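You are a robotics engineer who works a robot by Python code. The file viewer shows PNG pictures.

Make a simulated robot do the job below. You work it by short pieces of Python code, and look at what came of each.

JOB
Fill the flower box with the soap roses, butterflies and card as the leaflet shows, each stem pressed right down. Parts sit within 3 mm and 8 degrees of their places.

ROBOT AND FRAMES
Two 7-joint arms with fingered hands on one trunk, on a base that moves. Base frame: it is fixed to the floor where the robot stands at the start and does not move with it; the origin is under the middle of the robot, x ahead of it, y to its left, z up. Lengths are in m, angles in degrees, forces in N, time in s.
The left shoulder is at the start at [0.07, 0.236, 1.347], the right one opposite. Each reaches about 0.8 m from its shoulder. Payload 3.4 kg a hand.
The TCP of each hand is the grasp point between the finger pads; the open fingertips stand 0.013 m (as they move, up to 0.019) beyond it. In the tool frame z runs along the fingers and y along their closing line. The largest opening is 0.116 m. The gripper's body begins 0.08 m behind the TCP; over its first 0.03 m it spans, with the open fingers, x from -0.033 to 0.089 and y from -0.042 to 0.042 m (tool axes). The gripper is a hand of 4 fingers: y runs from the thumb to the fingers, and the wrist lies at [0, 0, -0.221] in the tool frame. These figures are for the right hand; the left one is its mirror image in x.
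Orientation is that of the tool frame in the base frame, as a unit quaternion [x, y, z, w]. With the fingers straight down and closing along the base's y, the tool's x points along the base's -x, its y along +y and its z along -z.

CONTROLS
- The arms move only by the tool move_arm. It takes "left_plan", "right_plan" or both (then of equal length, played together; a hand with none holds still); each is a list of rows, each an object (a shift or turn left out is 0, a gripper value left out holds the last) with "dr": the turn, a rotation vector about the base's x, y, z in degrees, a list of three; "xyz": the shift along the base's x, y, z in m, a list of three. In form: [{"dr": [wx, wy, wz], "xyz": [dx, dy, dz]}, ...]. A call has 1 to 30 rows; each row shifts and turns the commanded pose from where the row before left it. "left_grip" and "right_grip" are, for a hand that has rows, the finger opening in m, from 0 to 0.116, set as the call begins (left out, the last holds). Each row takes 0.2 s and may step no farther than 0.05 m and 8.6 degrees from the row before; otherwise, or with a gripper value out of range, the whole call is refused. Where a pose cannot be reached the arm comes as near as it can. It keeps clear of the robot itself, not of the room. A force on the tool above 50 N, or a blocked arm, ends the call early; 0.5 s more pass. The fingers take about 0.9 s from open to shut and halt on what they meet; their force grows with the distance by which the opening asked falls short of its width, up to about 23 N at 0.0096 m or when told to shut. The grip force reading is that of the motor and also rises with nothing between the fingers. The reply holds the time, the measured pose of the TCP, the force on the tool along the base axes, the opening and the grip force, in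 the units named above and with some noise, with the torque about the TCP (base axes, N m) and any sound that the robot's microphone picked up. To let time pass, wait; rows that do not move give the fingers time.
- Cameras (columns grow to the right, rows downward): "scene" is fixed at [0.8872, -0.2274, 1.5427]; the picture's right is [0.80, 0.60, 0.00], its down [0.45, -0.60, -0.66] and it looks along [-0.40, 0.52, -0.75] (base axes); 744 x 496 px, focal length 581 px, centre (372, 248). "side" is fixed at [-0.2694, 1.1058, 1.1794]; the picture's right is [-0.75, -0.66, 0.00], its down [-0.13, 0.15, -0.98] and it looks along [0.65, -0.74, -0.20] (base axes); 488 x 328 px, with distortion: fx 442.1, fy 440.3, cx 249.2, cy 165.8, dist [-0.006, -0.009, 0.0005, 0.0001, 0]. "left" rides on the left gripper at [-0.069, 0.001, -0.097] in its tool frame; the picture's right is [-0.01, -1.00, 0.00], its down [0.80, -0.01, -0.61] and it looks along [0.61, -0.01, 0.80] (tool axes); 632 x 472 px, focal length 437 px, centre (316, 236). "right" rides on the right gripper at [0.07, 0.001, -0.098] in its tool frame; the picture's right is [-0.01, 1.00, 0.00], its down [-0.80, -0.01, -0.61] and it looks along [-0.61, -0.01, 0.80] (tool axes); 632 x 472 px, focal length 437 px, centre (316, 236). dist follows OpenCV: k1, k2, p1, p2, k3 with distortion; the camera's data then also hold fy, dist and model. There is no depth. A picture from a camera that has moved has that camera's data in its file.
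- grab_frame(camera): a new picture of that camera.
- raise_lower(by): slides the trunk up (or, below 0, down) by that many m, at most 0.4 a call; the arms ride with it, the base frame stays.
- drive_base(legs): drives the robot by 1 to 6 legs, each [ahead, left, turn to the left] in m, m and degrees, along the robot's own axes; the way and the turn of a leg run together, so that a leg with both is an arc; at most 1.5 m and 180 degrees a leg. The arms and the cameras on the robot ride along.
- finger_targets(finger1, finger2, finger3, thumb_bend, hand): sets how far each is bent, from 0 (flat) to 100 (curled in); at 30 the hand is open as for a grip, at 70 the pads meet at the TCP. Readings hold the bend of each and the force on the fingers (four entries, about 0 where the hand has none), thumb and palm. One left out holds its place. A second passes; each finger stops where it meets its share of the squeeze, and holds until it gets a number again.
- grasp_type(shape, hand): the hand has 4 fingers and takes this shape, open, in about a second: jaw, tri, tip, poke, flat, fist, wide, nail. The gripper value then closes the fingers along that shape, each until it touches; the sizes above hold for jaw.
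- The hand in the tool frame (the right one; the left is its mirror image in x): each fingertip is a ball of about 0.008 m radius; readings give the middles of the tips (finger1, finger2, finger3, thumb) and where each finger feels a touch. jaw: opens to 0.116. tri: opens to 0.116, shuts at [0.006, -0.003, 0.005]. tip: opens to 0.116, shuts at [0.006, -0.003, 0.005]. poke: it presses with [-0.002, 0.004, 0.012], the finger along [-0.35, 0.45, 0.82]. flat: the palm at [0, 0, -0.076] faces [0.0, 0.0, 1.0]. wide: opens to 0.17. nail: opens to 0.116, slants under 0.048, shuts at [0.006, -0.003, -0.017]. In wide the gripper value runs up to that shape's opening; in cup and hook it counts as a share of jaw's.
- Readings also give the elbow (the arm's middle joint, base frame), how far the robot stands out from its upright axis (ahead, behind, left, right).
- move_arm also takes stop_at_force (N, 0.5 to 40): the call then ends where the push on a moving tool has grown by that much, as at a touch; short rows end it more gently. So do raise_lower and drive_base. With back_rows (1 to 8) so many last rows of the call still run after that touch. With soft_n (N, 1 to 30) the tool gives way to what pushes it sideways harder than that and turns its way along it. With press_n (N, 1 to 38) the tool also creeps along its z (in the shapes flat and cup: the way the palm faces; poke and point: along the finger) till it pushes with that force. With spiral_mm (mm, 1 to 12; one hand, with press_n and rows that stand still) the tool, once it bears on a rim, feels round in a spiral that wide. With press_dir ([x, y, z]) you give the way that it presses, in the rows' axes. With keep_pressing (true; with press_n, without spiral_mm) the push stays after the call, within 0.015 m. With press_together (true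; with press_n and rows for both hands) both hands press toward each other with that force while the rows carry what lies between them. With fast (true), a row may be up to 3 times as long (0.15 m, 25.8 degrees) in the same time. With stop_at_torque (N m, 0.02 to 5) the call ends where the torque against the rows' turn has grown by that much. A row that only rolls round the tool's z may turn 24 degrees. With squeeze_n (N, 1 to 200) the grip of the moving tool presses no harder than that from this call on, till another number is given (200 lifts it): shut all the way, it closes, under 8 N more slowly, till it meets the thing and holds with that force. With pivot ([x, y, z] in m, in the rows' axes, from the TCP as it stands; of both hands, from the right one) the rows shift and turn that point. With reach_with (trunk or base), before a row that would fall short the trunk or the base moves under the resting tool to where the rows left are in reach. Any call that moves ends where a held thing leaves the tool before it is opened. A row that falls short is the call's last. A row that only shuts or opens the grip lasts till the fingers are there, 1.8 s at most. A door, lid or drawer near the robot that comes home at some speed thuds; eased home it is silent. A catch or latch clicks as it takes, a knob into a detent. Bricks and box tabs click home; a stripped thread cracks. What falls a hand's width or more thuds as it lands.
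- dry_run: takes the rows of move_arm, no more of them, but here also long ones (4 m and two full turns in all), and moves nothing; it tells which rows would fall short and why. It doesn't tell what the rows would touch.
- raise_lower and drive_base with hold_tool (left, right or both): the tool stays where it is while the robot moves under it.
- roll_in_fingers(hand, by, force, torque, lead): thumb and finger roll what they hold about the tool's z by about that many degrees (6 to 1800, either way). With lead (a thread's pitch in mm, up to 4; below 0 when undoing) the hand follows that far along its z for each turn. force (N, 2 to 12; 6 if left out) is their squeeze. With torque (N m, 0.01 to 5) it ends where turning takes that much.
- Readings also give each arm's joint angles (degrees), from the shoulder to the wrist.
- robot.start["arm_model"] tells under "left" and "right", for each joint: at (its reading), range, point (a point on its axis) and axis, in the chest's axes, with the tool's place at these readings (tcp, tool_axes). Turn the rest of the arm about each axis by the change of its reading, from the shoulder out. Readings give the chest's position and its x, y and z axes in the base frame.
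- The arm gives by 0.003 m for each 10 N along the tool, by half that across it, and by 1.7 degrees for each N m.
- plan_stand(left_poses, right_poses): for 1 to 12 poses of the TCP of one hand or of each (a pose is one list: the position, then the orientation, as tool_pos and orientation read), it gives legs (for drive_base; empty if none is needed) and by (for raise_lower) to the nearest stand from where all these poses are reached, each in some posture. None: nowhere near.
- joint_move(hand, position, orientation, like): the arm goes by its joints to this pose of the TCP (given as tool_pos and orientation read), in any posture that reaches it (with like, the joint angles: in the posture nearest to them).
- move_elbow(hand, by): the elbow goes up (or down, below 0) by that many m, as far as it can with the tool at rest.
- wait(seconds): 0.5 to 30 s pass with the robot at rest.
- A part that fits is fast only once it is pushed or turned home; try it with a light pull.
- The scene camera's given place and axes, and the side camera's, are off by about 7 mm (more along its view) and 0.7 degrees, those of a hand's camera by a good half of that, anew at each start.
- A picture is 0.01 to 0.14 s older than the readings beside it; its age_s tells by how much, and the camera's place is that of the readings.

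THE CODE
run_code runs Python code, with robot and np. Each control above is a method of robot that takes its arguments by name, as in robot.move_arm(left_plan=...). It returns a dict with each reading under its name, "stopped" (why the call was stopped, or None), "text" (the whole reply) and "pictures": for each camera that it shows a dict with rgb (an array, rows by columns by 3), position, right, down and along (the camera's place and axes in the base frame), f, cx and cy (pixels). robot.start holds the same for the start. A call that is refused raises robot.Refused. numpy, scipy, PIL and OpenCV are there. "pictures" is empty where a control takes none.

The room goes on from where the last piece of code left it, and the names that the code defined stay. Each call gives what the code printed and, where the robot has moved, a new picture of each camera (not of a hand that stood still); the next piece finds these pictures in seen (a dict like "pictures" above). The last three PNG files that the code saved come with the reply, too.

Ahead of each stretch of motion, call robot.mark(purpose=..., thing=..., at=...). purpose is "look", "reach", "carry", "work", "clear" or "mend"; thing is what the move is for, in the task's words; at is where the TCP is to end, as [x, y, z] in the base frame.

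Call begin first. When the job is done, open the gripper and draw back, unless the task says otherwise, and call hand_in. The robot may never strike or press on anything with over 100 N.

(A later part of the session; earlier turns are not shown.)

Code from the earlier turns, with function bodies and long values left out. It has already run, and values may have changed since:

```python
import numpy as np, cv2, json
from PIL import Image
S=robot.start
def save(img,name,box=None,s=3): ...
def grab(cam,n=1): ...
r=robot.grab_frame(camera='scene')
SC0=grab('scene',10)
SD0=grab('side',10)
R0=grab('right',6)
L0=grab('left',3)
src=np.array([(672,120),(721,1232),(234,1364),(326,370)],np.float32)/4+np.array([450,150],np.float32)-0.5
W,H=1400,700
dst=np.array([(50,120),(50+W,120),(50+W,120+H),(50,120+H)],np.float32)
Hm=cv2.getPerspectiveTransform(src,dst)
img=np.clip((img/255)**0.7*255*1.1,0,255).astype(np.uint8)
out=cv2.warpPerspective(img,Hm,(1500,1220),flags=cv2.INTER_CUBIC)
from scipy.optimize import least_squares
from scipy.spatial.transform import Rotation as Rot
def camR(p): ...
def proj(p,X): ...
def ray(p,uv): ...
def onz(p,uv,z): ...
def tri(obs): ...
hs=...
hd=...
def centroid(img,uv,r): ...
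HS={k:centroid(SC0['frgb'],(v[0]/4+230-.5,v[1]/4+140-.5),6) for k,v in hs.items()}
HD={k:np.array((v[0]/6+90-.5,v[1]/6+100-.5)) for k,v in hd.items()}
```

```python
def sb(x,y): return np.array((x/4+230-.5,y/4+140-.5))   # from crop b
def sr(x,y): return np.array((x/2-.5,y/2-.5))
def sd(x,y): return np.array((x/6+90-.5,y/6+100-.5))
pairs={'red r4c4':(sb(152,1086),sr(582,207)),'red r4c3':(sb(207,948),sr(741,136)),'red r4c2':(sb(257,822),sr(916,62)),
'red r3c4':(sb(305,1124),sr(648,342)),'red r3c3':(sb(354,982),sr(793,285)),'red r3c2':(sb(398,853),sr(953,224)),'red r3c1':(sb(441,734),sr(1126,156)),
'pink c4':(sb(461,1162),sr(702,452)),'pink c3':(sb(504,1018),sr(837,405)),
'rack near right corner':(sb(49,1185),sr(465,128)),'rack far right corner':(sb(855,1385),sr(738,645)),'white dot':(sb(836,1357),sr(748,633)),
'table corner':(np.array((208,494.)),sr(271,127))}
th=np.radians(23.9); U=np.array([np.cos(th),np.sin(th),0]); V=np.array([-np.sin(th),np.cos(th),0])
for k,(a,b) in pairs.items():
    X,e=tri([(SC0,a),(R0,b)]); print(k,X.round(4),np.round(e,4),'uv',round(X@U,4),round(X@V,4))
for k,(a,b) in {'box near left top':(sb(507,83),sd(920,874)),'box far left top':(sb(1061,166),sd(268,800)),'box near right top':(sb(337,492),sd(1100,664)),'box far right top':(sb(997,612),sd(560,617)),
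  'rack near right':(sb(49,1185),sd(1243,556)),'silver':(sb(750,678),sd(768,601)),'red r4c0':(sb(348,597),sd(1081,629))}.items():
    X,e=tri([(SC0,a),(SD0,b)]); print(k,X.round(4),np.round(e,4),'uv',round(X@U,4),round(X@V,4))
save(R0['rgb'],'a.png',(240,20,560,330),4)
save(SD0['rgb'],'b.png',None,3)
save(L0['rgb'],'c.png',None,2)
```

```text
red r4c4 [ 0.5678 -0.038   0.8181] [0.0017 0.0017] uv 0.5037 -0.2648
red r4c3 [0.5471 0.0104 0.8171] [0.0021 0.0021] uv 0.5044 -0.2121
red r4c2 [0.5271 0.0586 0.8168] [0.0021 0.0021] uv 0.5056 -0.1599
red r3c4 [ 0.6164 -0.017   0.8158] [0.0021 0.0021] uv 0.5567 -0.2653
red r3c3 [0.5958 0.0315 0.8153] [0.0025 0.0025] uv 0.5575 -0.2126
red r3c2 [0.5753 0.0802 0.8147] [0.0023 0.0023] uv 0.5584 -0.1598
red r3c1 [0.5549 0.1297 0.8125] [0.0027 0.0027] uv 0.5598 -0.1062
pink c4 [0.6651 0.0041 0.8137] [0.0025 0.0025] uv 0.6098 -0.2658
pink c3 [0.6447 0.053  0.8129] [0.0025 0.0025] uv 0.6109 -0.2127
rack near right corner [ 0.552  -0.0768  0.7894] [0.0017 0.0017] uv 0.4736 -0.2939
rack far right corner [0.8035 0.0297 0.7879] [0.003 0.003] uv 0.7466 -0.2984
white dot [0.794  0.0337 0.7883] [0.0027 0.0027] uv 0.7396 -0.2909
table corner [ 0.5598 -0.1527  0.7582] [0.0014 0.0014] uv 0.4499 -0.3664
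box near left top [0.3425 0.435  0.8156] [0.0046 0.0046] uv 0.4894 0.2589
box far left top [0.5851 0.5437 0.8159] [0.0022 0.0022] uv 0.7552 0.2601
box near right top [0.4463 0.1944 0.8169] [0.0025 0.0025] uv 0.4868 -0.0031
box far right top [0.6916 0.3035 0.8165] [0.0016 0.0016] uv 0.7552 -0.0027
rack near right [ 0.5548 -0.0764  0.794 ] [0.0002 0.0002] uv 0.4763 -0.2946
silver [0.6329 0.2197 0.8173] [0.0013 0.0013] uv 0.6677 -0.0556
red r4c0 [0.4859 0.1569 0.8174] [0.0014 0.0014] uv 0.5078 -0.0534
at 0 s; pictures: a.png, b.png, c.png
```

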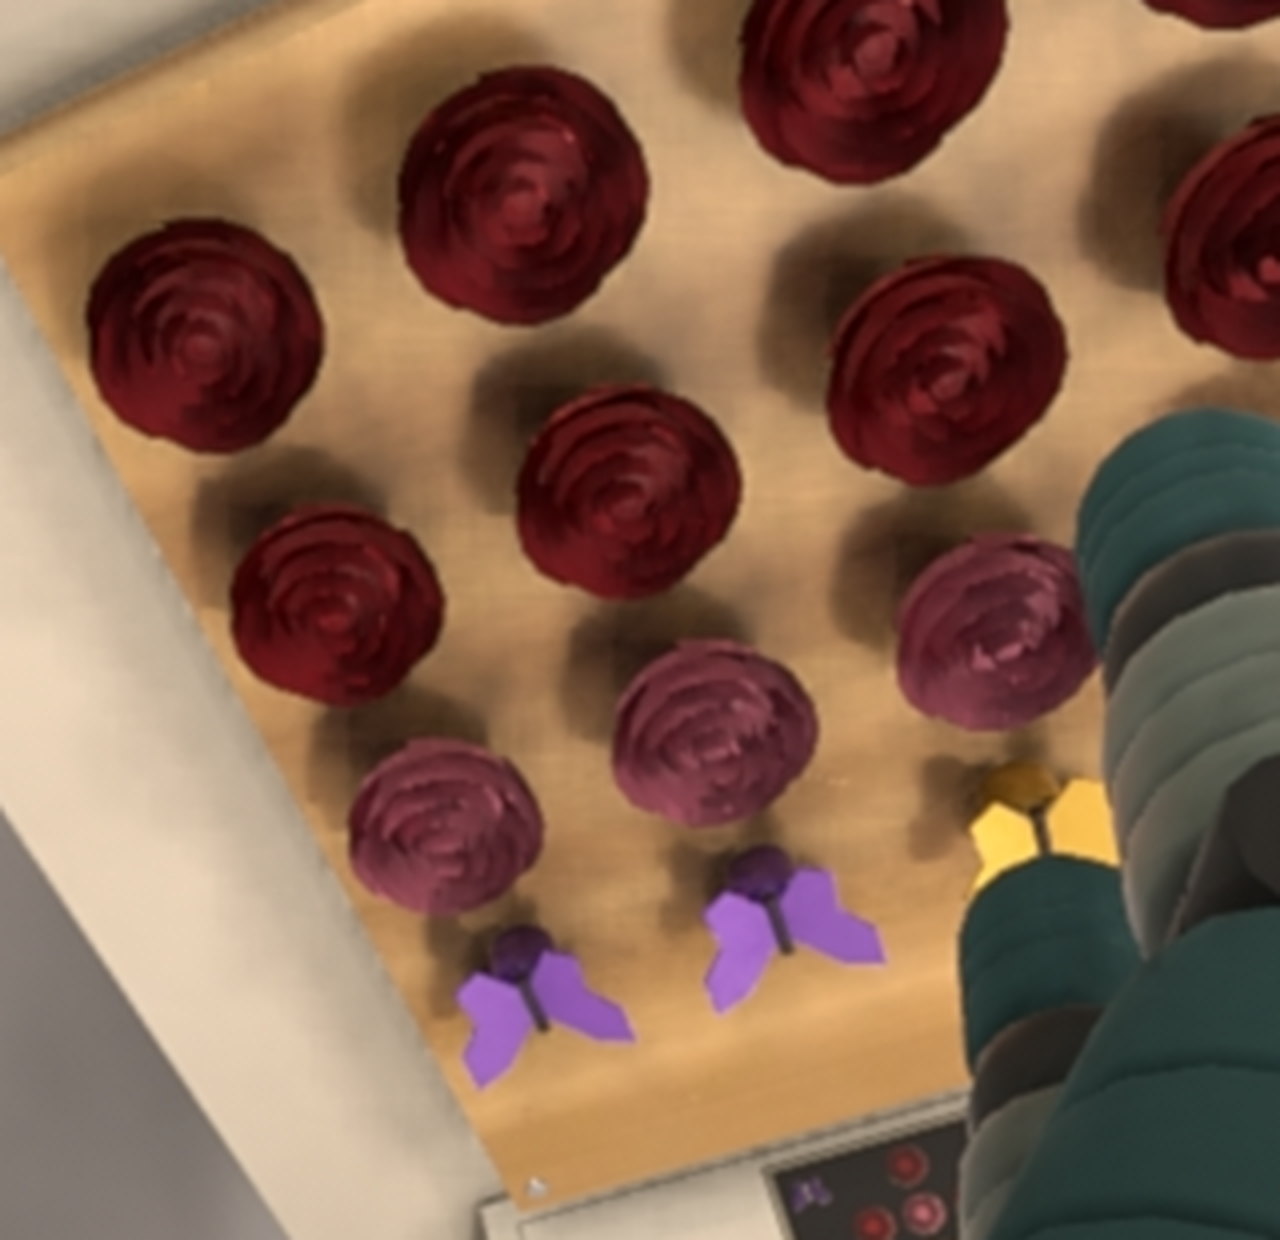

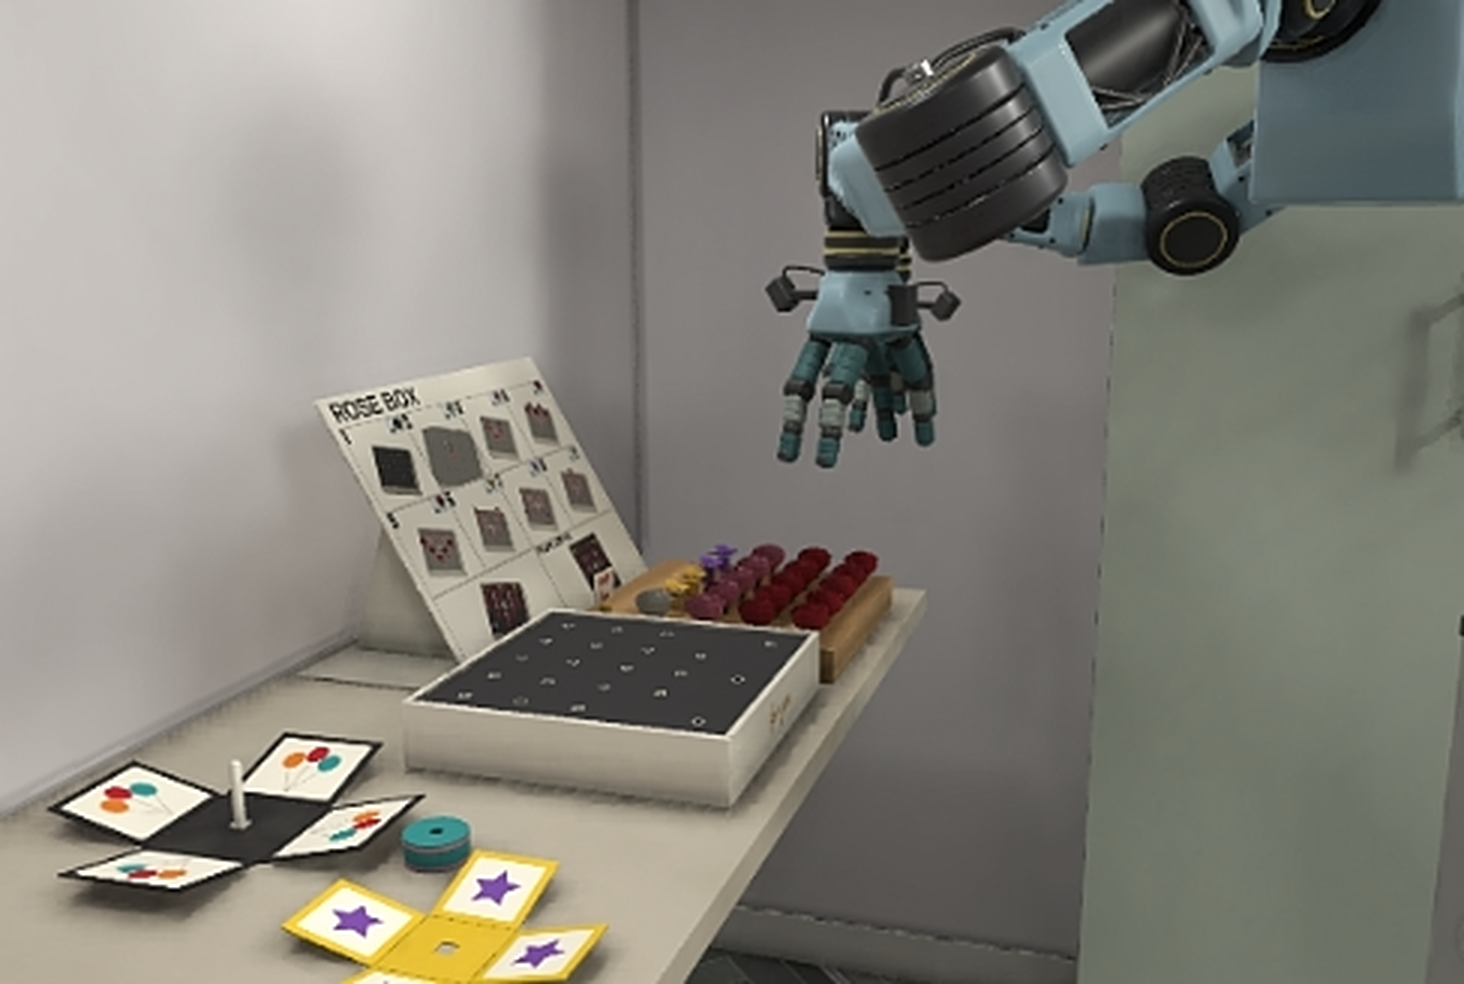

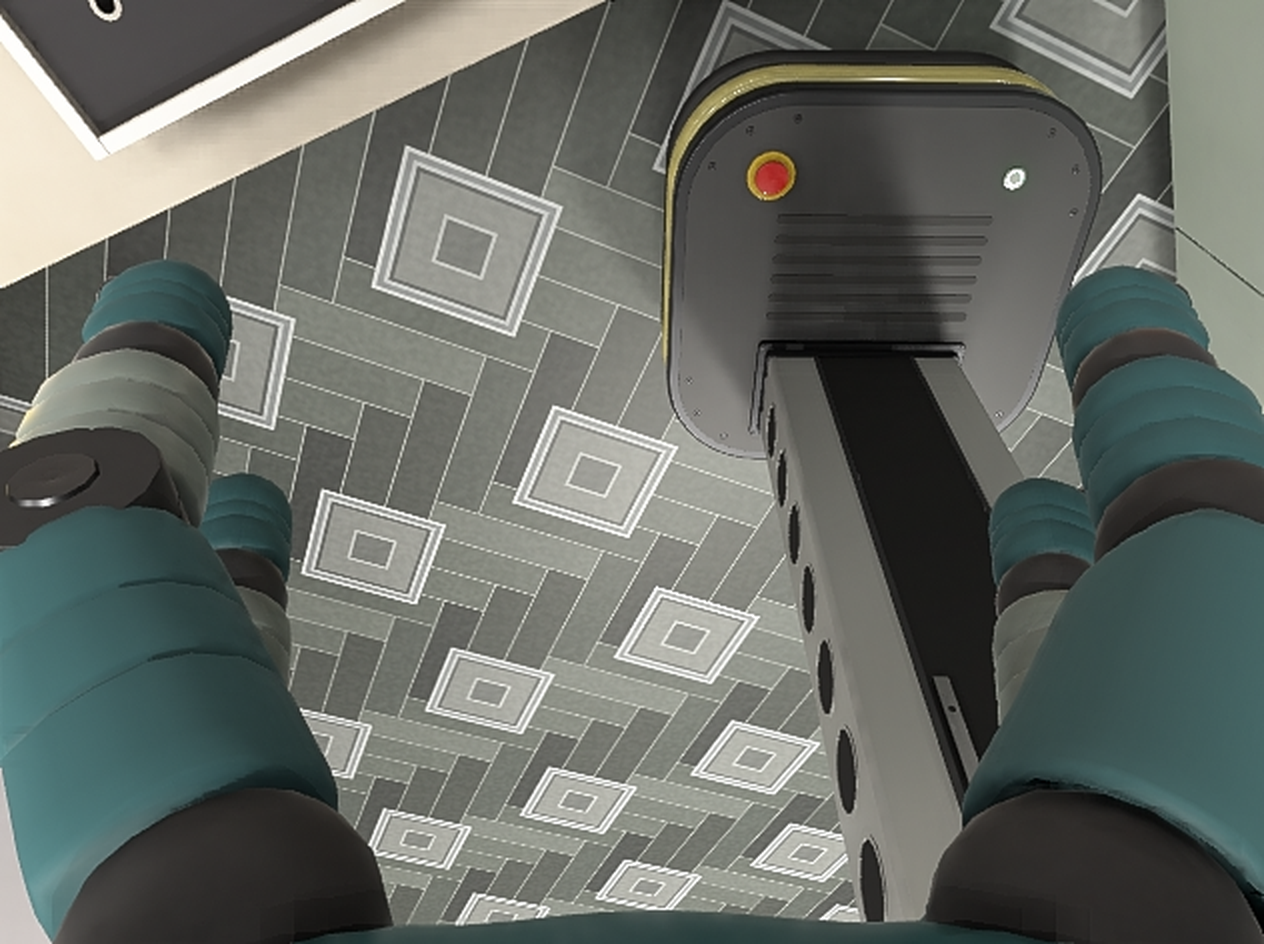

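```python
AM=S['arm_model']['right']
def fk(q,AM=AM):
    T=np.eye(4); pts=[]
    for i in range(7):
        a=np.array(AM['axis'][i]);a=a/np.linalg.norm(a);p=np.array(AM['point'][i])
        pts.append(T[:3,:3]@p+T[:3,3])
        R=Rot.from_rotvec(a*np.radians(q[i]-AM['at'][i])).as_matrix()
        M=np.eye(4);M[:3,:3]=R;M[:3,3]=p-R@p;T=T@M
    return T[:3,:3]@np.array(AM['tcp'])+T[:3,3],T[:3,:3]@np.array(AM['tool_axes']).T,pts
rng=np.array(AM['range'])
def ik(p,R,q0):
    def f(q):
        a,b,_=fk(q)
        return np.r_[(a-p)*1000,Rot.from_matrix(b@R.T).as_rotvec()*300,0.3*((q-rng.mean(1))/(rng[:,1]-rng[:,0])*2)**3]
    s=least_squares(f,q0,bounds=(rng[:,0],rng[:,1]))
    return s.x,np.linalg.norm(s.fun[:6])
R0t=np.diag([-1.,1,-1])
pts=[(0.72,0.227,0.83),(0.72,0.227,0.90),(0.525,0.227,0.83),(0.525,0.227,0.90),(0.505,-0.265,0.81),(0.505,-0.05,0.81),(0.505,-0.05,0.9),(0.665,-0.265,0.81),(0.72,0.03,0.83)]
for cu,cv,dz in [(0.22,0.24,0),(0.22,0.24,-0.08),(0.2,0.24,-0.1),(0.24,0.26,-0.05)]:
    print(cu,cv,dz)
    for u,v,z in pts:
        q,e=ik(np.array([u-cu,v-cv,z-1.347-dz]),R0t,np.array(AM['at']))
        print('  ',(u,v,z),q.round(0),round(e,2))
qd=(Rot.from_euler('z',23.9,degrees=True)*Rot.from_quat([0,1,0,0])).as_quat()
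print(robot.plan_stand(right_poses=[[*map(float,(u*U+v*V+[0,0,z])),*map(float,qd)] for u,v,z in pts])['text'])
```

```text
0.22 0.24 0
   (0.72, 0.227, 0.83) [ 52.  -7. -80.  32.  57. -66. -48.] 0.0
   (0.72, 0.227, 0.9) [ 60.   4. -86.  55.  64. -75. -37.] 0.0
   (0.525, 0.227, 0.83) [ 39.  18. -90.  92.  40. -78. -10.] 0.0
   (0.525, 0.227, 0.9) [ 55.  21. -98. 105.  52. -80.  -0.] 0.0
   (0.505, -0.265, 0.81) [  6.  78. -56.  84.  78. -40. -83.] 0.0
   (0.505, -0.05, 0.81) [ 13.  63. -64. 108.  43. -59. -40.] 0.0
   (0.505, -0.05, 0.9) [ 20.  75. -64. 125.  51. -66. -36.] 0.0
   (0.665, -0.265, 0.81) [  36.   47.  -55.   41.   73.  -60. -103.] 0.0
   (0.72, 0.03, 0.83) [ 47.  28. -74.  62.  59. -68. -56.] 0.0
0.22 0.24 -0.08
   (0.72, 0.227, 0.83) [ 62.   5. -87.  57.  65. -76. -36.] 0.0
   (0.72, 0.227, 0.9) [ 72.  10. -92.  69.  76. -79. -30.] 0.0
   (0.525, 0.227, 0.83) [ 57.  21. -99. 106.  54. -80.   1.] 0.0
   (0.525, 0.227, 0.9) [  73.   21. -103.  115.   68.  -80.    8.] 0.0
   (0.505, -0.265, 0.81) [-35.  52.  20.  99.  55. -77. -95.] 0.0
   (0.505, -0.05, 0.81) [ 19.  74. -64. 123.  50. -65. -36.] 0.0
   (0.505, -0.05, 0.9) [ 25.  85. -59. 137.  62. -72. -35.] 0.0
   (0.665, -0.265, 0.81) [ 40.  63. -62.  64.  78. -65. -92.] 0.0
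   (0.72, 0.03, 0.83) [ 58.  38. -82.  78.  68. -74. -48.] 0.0
0.2 0.24 -0.1
   (0.72, 0.227, 0.83) [ 65.   3. -86.  53.  68. -77. -39.] 0.0
   (0.72, 0.227, 0.9) [ 75.   8. -91.  63.  78. -81. -33.] 0.0
   (0.525, 0.227, 0.83) [  62.   21. -100.  106.   60.  -80.   -0.] 0.0
   (0.525, 0.227, 0.9) [  78.   21. -103.  114.   73.  -79.    5.] 0.0
   (0.505, -0.265, 0.81) [-34.  58.  17.  99.  60. -76. -91.] 0.0
   (0.505, -0.05, 0.81) [ 26.  74. -66. 123.  54. -68. -37.] 0.0
   (0.505, -0.05, 0.9) [ 36.  84. -63. 135.  67. -75. -37.] 0.0
   (0.665, -0.265, 0.81) [ 46.  61. -65.  61.  79. -68. -92.] 0.0
   (0.72, 0.03, 0.83) [ 62.  36. -83.  74.  71. -75. -50.] 0.0
0.24 0.26 -0.05
   (0.72, 0.227, 0.83) [ 57.  10. -86.  63.  61. -74. -34.] 0.0
   (0.72, 0.227, 0.9) [ 68.  15. -91.  75.  71. -78. -28.] 0.0
   (0.525, 0.227, 0.83) [ 48.  25. -97. 108.  46. -80.  -1.] 0.0
   (0.525, 0.227, 0.9) [  65.   26. -103.  118.   59.  -81.    7.] 0.0
   (0.505, -0.265, 0.81) [ -34.   47.   20.   93.   53.  -73. -102.] 0.0
   (0.505, -0.05, 0.81) [ 11.  75. -62. 120.  46. -59. -37.] 0.0
   (0.505, -0.05, 0.9) [ 12.  88. -54. 135.  57. -64. -36.] 0.0
   (0.665, -0.265, 0.81) [ 34.  61. -57.  59.  78. -62. -97.] 0.0
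   (0.72, 0.03, 0.83) [ 52.  41. -79.  79.  64. -71. -50.] 0.0
legs: [[0.3, 0.45, 0.0], [0.0, 0.0, 15.0]]
by: 0.0
at 0 s; pictures: scene, side
```

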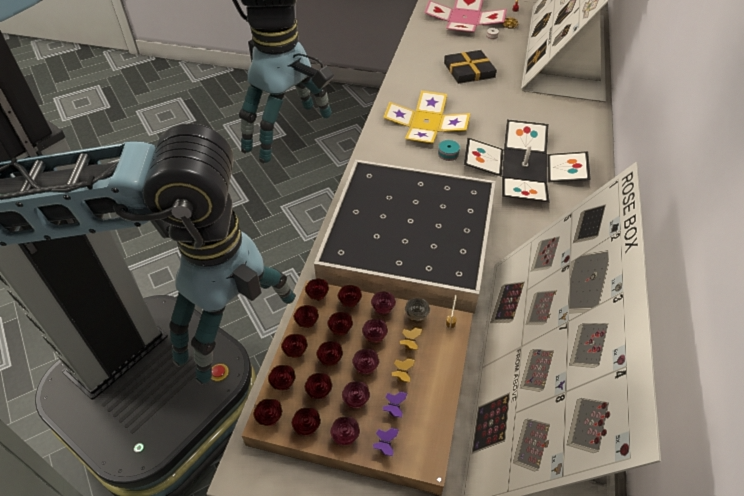

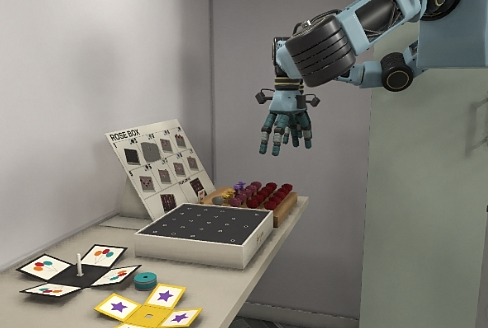

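```python
cu,cv=0.25,0.235
p=cu*U+cv*V; t=np.radians(23.8)
v=Rot.from_euler('z',-t/2).apply(p)/(np.sin(t/2)/(t/2))
print(p,v)
robot.mark(purpose='reach',thing='silver soap rose (stand before rack and flower box)',at=[0.537,-0.021,0.987])
r=robot.drive_base(legs=[[float(v[0]),float(v[1]),23.8]],hold_tool='right')
print(r['text'])
```

```text
[0.13335522 0.31613508 0.        ] [0.19709159 0.28387915 0.        ]
time_s: 9.2
left_tool_pos: [0.3762, 0.3988, 1.0103]
left_orientation: [-0.066, 0.998, 0.0, 0.0]
left_ft_force: [0.2, -0.6, 0.7]
left_ft_torque: [-0.01, -0.02, 0.0]
left_finger_gap: 0.116
left_grip_force: 0.1
left_shape: jaw
left_bend: [30.0, 30.0, 30.0, 30.0]
left_finger forces: [0.0, 0.0, 0.0, 0.0, 0.1, 0.1]
left_fingertips: [[-0.0189, 0.0663, 0.0046], [0.0192, 0.0661, 0.0044], [0.0194, -0.0658, 0.0049], [-0.0194, -0.066, 0.0045]]
left_joint angles: [17.4, 61.2, -33.9, 127.2, -120.0, 96.1, -41.6]
left_elbow: [0.1315, 0.5786, 1.2159]
right_tool_pos: [0.5362, -0.0173, 0.9865]
right_orientation: [-0.001, 1.0, 0.0, 0.0]
right_ft_force: [0.0, 0.5, -1.0]
right_ft_torque: [-0.02, 0.02, -0.01]
right_finger_gap: 0.1159
right_grip_force: 0.1
right_shape: jaw
right_bend: [30.0, 30.0, 30.0, 30.0]
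right_finger forces: [0.1, 0.1, 0.1, 0.0, 0.0, 0.0]
right_fingertips: [[0.0192, 0.0657, 0.0052], [-0.0191, 0.0662, 0.0052], [-0.0193, -0.0662, 0.005], [0.0191, -0.066, 0.0053]]
right_joint angles: [29.4, 25.9, -35.1, 99.1, 38.6, -107.6, -45.1]
right_elbow: [0.3148, -0.2161, 1.1393]
the right forearm leant on something, up to 26 N
trunk travel left (down, up): [-0.853, 0.087]
robot x, y, heading: [0.0544, 0.0956, 7.7]
stands out: [0.509, 0.263, 0.547, 0.412]
chest position: [0.0556, 0.0971, 1.3465]
chest axes: [[0.9913, 0.1315, 0.0007], [-0.1315, 0.9913, -0.0026], [-0.001, 0.0025, 1.0]]
stops so far: 1
stopped in leg 1: the robot was blocked (right forearm on something outside, right, 1.13 m up); the commanded pose is now the measured one
at 9 s; pictures: scene, right, left, side
```

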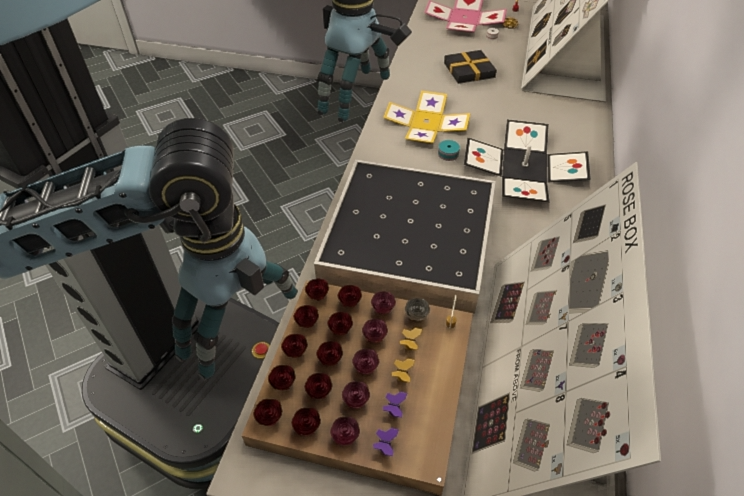

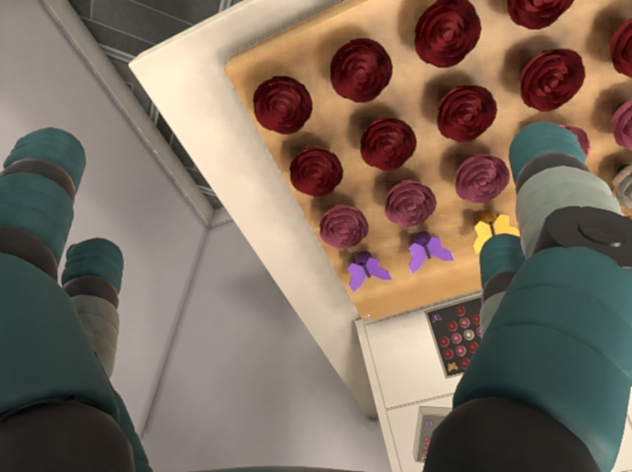

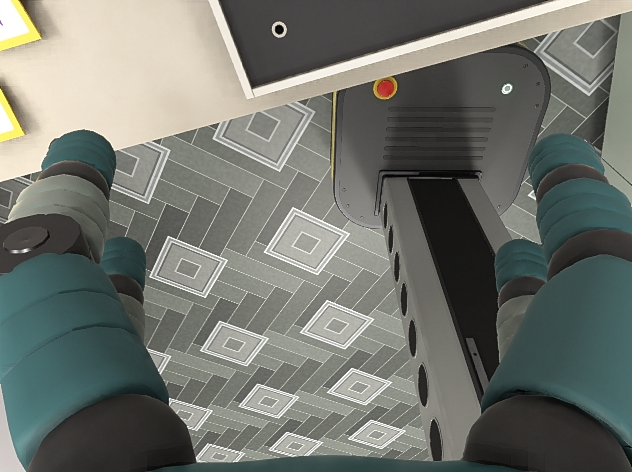

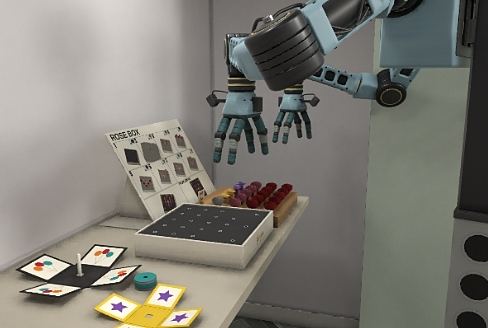

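```python
L1=grab('left',3); SD1=grab('side',4); SC1=grab('scene',4); R1=grab('right',4)
def uvz(X): return np.round([X@U,X@V,X[2]],4)
print('elbow',uvz(np.array(r['right_elbow'])),'start elbow',uvz(np.array(S['right_elbow'])))
# cabinet's left vertical edge in the side picture
for px in [(372,100),(365,200),(359,310)]:
    d=ray(SD0,px)
    for vv in (-0.36,-0.38,-0.40,-0.45):
        s=(vv-SD0['position']@V)/(d@V); print(px,vv,uvz(SD0['position']+s*d))
# floor line of the cabinet in scene / left pictures
for px in [(0,428),(30,462),(58,495)]: print('scene floor',px,uvz(onz(SC0,px,0)))
for px in [(584,10),(588,114),(588,135)]: print('left floor',px,uvz(onz(L0,px,0)))
for px in [(104,0),(210,225)]: print('right floor',px,uvz(onz(R0,px,0)))
save(SD1['rgb'],'a.png',(280,0,488,328),4)
save(SC1['rgb'],'b.png',(0,250,300,496),4)
save(L1['rgb'],'c.png',(430,0,632,250),4)
```

```text
elbow [ 0.2003 -0.3251  1.1393] start elbow [ 0.1831 -0.3084  1.1879]
(372, 100) -0.36 [ 0.2512 -0.36    1.1015]
(372, 100) -0.38 [ 0.2519 -0.38    1.1005]
(372, 100) -0.4 [ 0.2526 -0.4     1.0994]
(372, 100) -0.45 [ 0.2542 -0.45    1.0968]
(365, 200) -0.36 [ 0.256  -0.36    0.7677]
(365, 200) -0.38 [ 0.2567 -0.38    0.7621]
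(365, 200) -0.4 [ 0.2575 -0.4     0.7565]
(365, 200) -0.45 [ 0.2593 -0.45    0.7426]
(359, 310) -0.36 [ 0.2556 -0.36    0.3618]
(359, 310) -0.38 [ 0.2563 -0.38    0.3507]
(359, 310) -0.4 [ 0.2571 -0.4     0.3397]
(359, 310) -0.45 [ 0.2589 -0.45    0.3121]
scene floor (0, 428) [-0.4419 -0.1377  0.    ]
scene floor (30, 462) [-0.3036 -0.2025  0.    ]
scene floor (58, 495) [-0.1819 -0.2614  0.    ]
left floor (584, 10) [ 0.0713 -0.4207  0.    ]
left floor (588, 114) [-0.1961 -0.417   0.    ]
left floor (588, 135) [-0.2593 -0.4141  0.    ]
right floor (104, 0) [ 0.3798 -0.7082  0.    ]
right floor (210, 225) [ 0.9974 -0.8296  0.    ]
at 9 s; pictures: a.png, b.png, c.png
```

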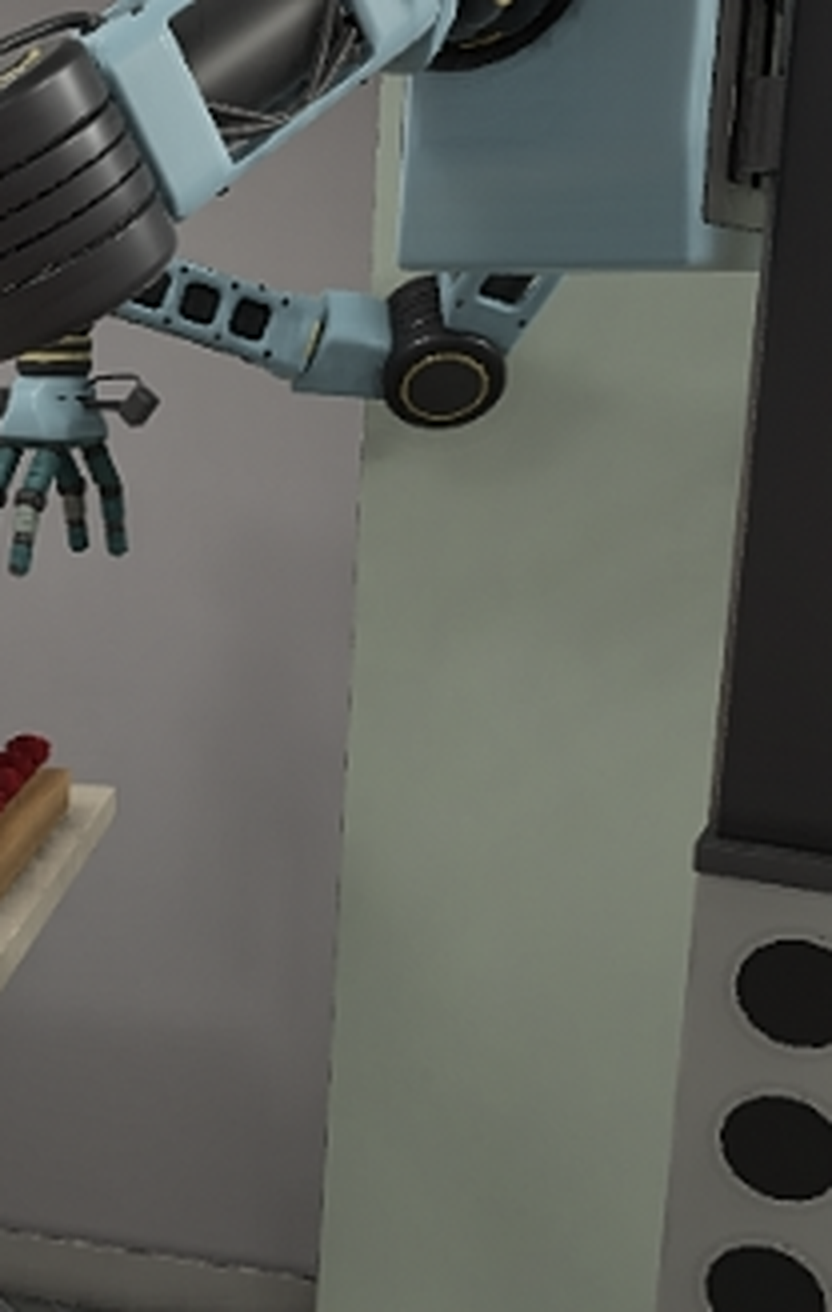

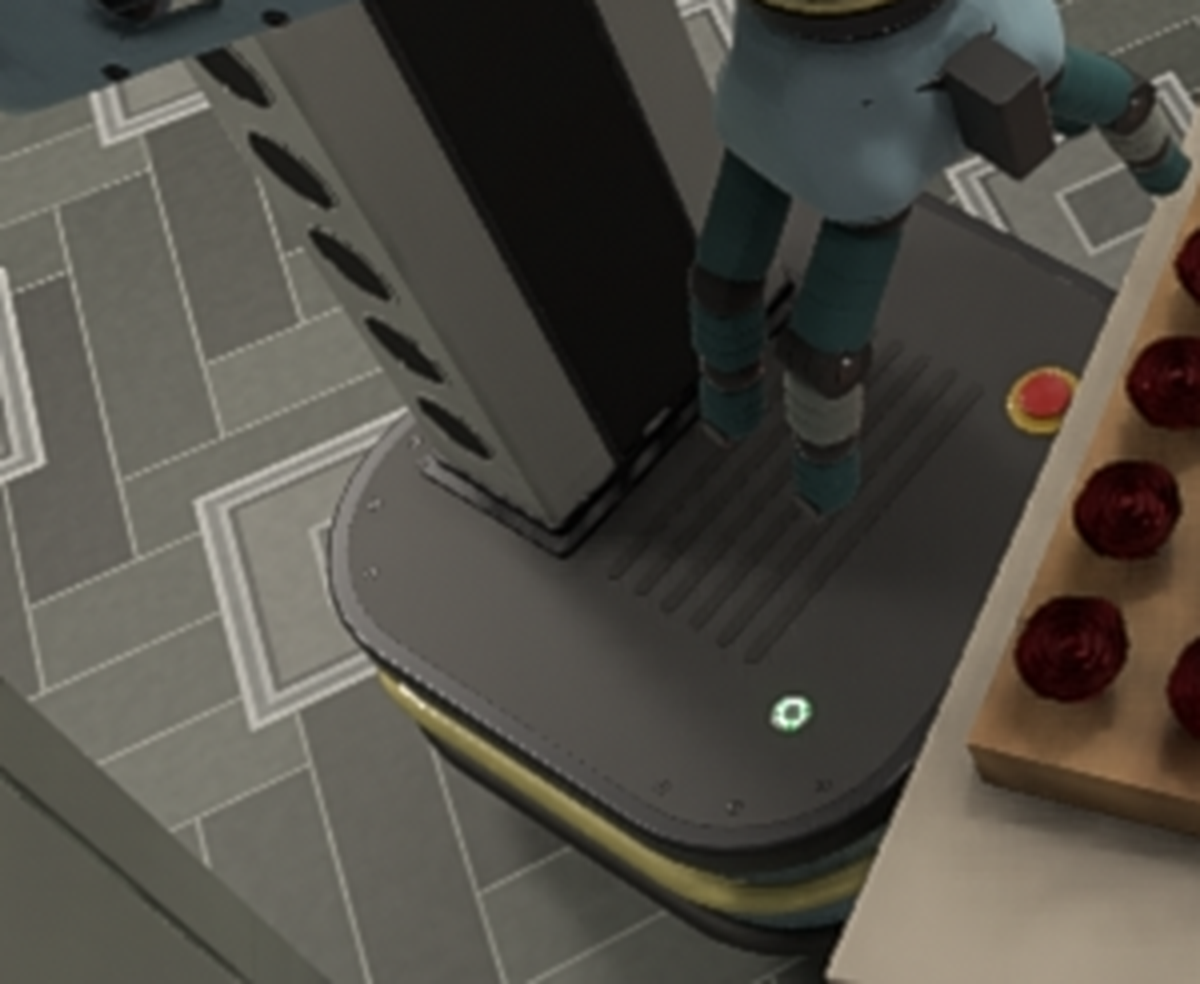

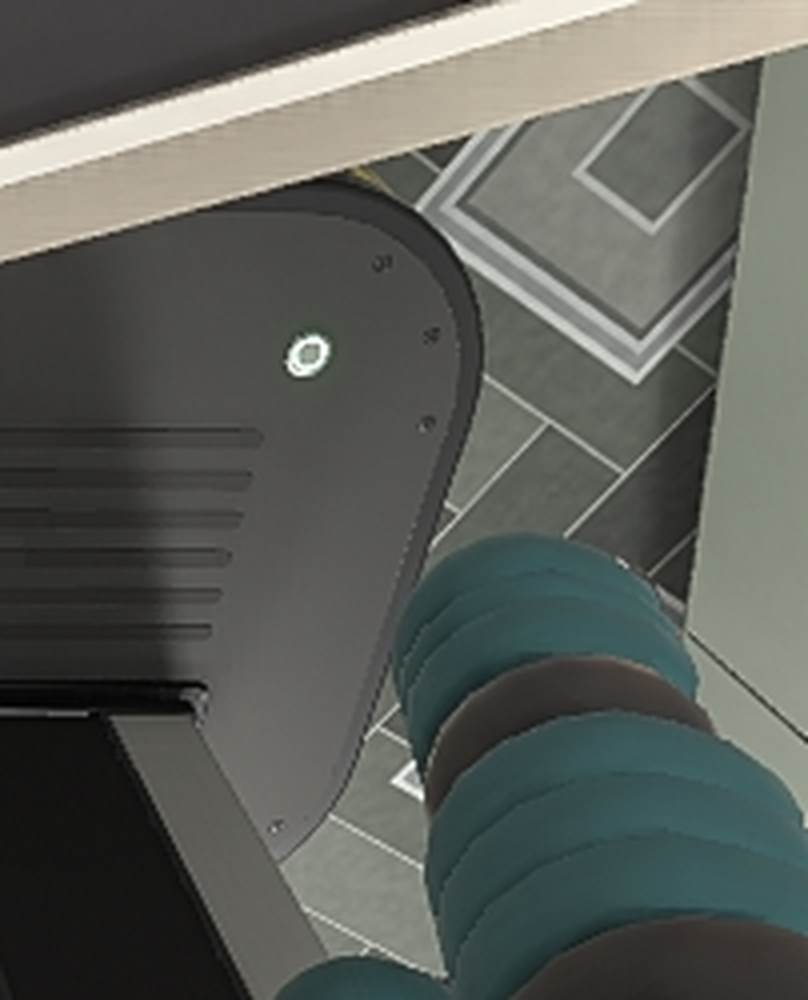

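```python
def leg_to(r,u,v,hd):
    x,y,h=r['robot x, y, heading']; p=u*U+v*V-np.array([x,y,0]); t=np.radians(hd-h)
    w=Rot.from_euler('z',-np.radians(h)-t/2).apply(p)/(np.sinc(t/2/np.pi))
    return [float(w[0]),float(w[1]),float(hd-h)]
def brief(r,side='right'):
    P=np.array(r[side+'_tool_pos']); R=Rot.from_quat(r[side+'_orientation'])
    e=(R*(Rot.from_euler('z',23.9,degrees=True)*Rot.from_quat([0,1,0,0])).inv()).as_rotvec(degrees=True)
    F=np.array(r[side+'_ft_force'])
    print('t',r['time_s'],'uvz',uvz(P),'rot',e.round(2),'F(uvz)',uvz(F).round(1),'T',r[side+'_ft_torque'],'gap',r[side+'_finger_gap'],'grip',r[side+'_grip_force'],'ff',r[side+'_finger forces'],'stop',r['stopped'])
    known=('time_s','left_','right_','trunk travel','robot x','stands out','chest ','stops so far')
    for l in r['text'].split('\n'):
        if not l.startswith(known): print('   >>',l)
robot.mark(purpose='reach',thing='silver soap rose (stand before rack and flower box)',at=[float(x) for x in (0.56*U+0.06*V+[0,0,0.987])])
l=leg_to(r,0.10,0.235,23.9); print(l)
r=robot.drive_base(legs=[l]); brief(r); print(r['robot x, y, heading'],uvz(np.array(r['right_elbow'])))
if not r['stopped']:
    l=leg_to(r,0.25,0.235,23.9); print(l)
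    r=robot.drive_base(legs=[l],hold_tool='right'); brief(r); print(r['text'])
```

```text
[-0.012525755710329026, 0.17013584300568588, 16.2]
t 11.3 uvz [0.5625 0.0586 0.9863] rot [-0.2  -0.16 -7.57] F(uvz) [ 0.  -0.7 -0.4] T [0.01, -0.02, -0.04] gap 0.1159 grip 0.1 ff [0.0, 0.0, 0.0, 0.0, 0.1, 0.0] stop None
   >> the right forearm leant on something, up to 12 N
[0.0, 0.2516, 24.0] [ 0.3159 -0.1077  1.1373]
[0.14807067955614744, 0.004844491311191481, -0.10000000000000142]
t 15.3 uvz [0.5601 0.0597 0.9897] rot [-0.06 -0.25 -7.8 ] F(uvz) [0.1 0.6 0.5] T [0.05, 0.01, -0.03] gap 0.1159 grip 0.1 ff [0.1, 0.1, 0.0, 0.0, 0.0, 0.1] stop None
time_s: 15.3
left_tool_pos: [0.3514, 0.6973, 1.0122]
left_orientation: [-0.204, 0.979, 0.0, 0.0]
left_ft_force: [-0.5, -0.4, 0.1]
left_ft_torque: [0.0, 0.02, 0.01]
left_finger_gap: 0.116
left_grip_force: 0.0
left_shape: jaw
left_bend: [30.0, 30.0, 30.0, 30.0]
left_finger forces: [0.0, 0.1, 0.0, 0.0, 0.0, 0.0]
left_fingertips: [[-0.0189, 0.0663, 0.0046], [0.0192, 0.0661, 0.0044], [0.0194, -0.0658, 0.0049], [-0.0194, -0.066, 0.0045]]
left_joint angles: [21.5, 55.9, -36.8, 124.1, -122.2, 100.0, -41.6]
left_elbow: [0.0901, 0.7897, 1.1978]
right_tool_pos: [0.4879, 0.2815, 0.9897]
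right_orientation: [-0.14, 0.99, -0.001, 0.002]
right_ft_force: [-0.2, 0.6, 0.5]
right_ft_torque: [0.05, 0.01, -0.03]
right_finger_gap: 0.1159
right_grip_force: 0.1
right_shape: jaw
right_bend: [30.0, 30.0, 30.0, 30.0]
right_finger forces: [0.1, 0.1, 0.0, 0.0, 0.0, 0.1]
right_fingertips: [[0.0192, 0.0657, 0.0052], [-0.0191, 0.0662, 0.0052], [-0.0193, -0.0662, 0.005], [0.0191, -0.066, 0.0053]]
right_joint angles: [5.5, 40.4, -30.3, 129.9, 40.4, -107.2, -34.0]
right_elbow: [0.3994, -0.0036, 1.1311]
trunk travel left (down, up): [-0.853, 0.087]
robot x, y, heading: [0.1268, 0.3147, 23.6]
stands out: [0.45, 0.266, 0.548, 0.458]
chest position: [0.1084, 0.3277, 1.3493]
chest axes: [[0.9155, 0.4021, 0.0126], [-0.4019, 0.9155, -0.0156], [-0.0178, 0.0092, 0.9998]]
stops so far: 1
at 15 s; pictures: scene, right, left, side
```

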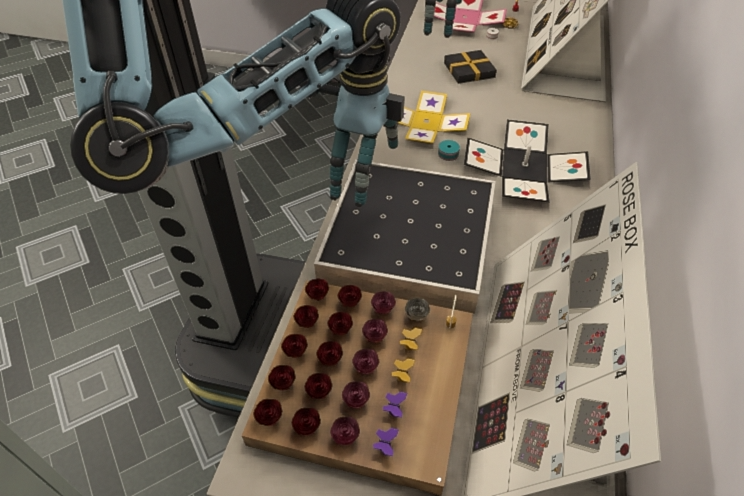

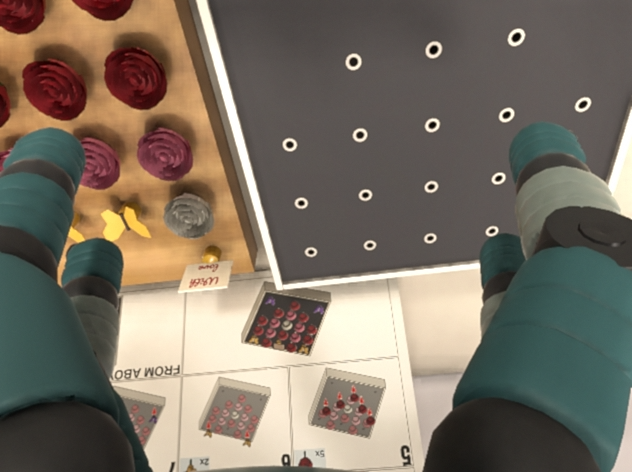

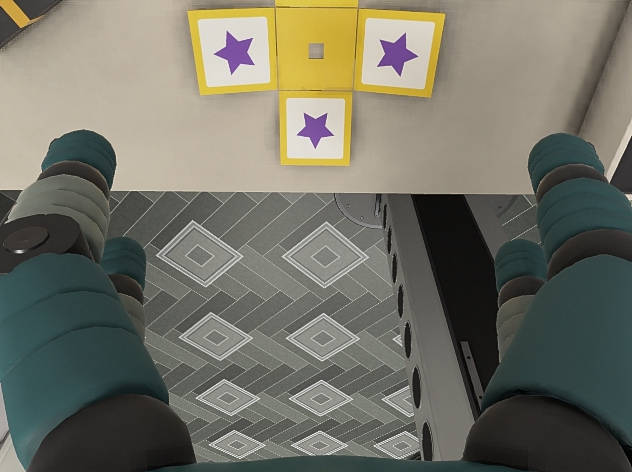

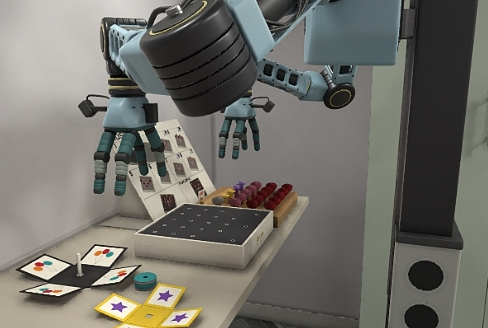

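```python
for i in range(6):
    p=robot.grab_frame(camera='right')['pictures']['right']; print(p['position'],p['right'],p['along'],p['age_s'])
R2=grab('right',8)
save(R2['rgb'][::-1,::-1],'a.png',(200,0,560,220),4)
save(R2['rgb'],'b.png',(80,110,300,310),6)
save(R2['rgb'],'c.png',None,2)
```

```text
[0.4223 0.2612 1.0873] [-0.2692  0.9631 -0.0017] [ 0.5875  0.1628 -0.7927] 0.045
[0.4223 0.2612 1.0873] [-0.2692  0.9631 -0.0017] [ 0.5875  0.1628 -0.7927] 0.045
[0.4223 0.2612 1.0873] [-0.2692  0.9631 -0.0017] [ 0.5875  0.1628 -0.7927] 0.045
[0.4223 0.2612 1.0873] [-0.2692  0.9631 -0.0017] [ 0.5875  0.1628 -0.7927] 0.045
[0.4223 0.2612 1.0873] [-0.2692  0.9631 -0.0017] [ 0.5875  0.1628 -0.7927] 0.045
[0.4223 0.2612 1.0873] [-0.2692  0.9631 -0.0017] [ 0.5875  0.1628 -0.7927] 0.045
at 15 s; pictures: a.png, b.png, c.png
```

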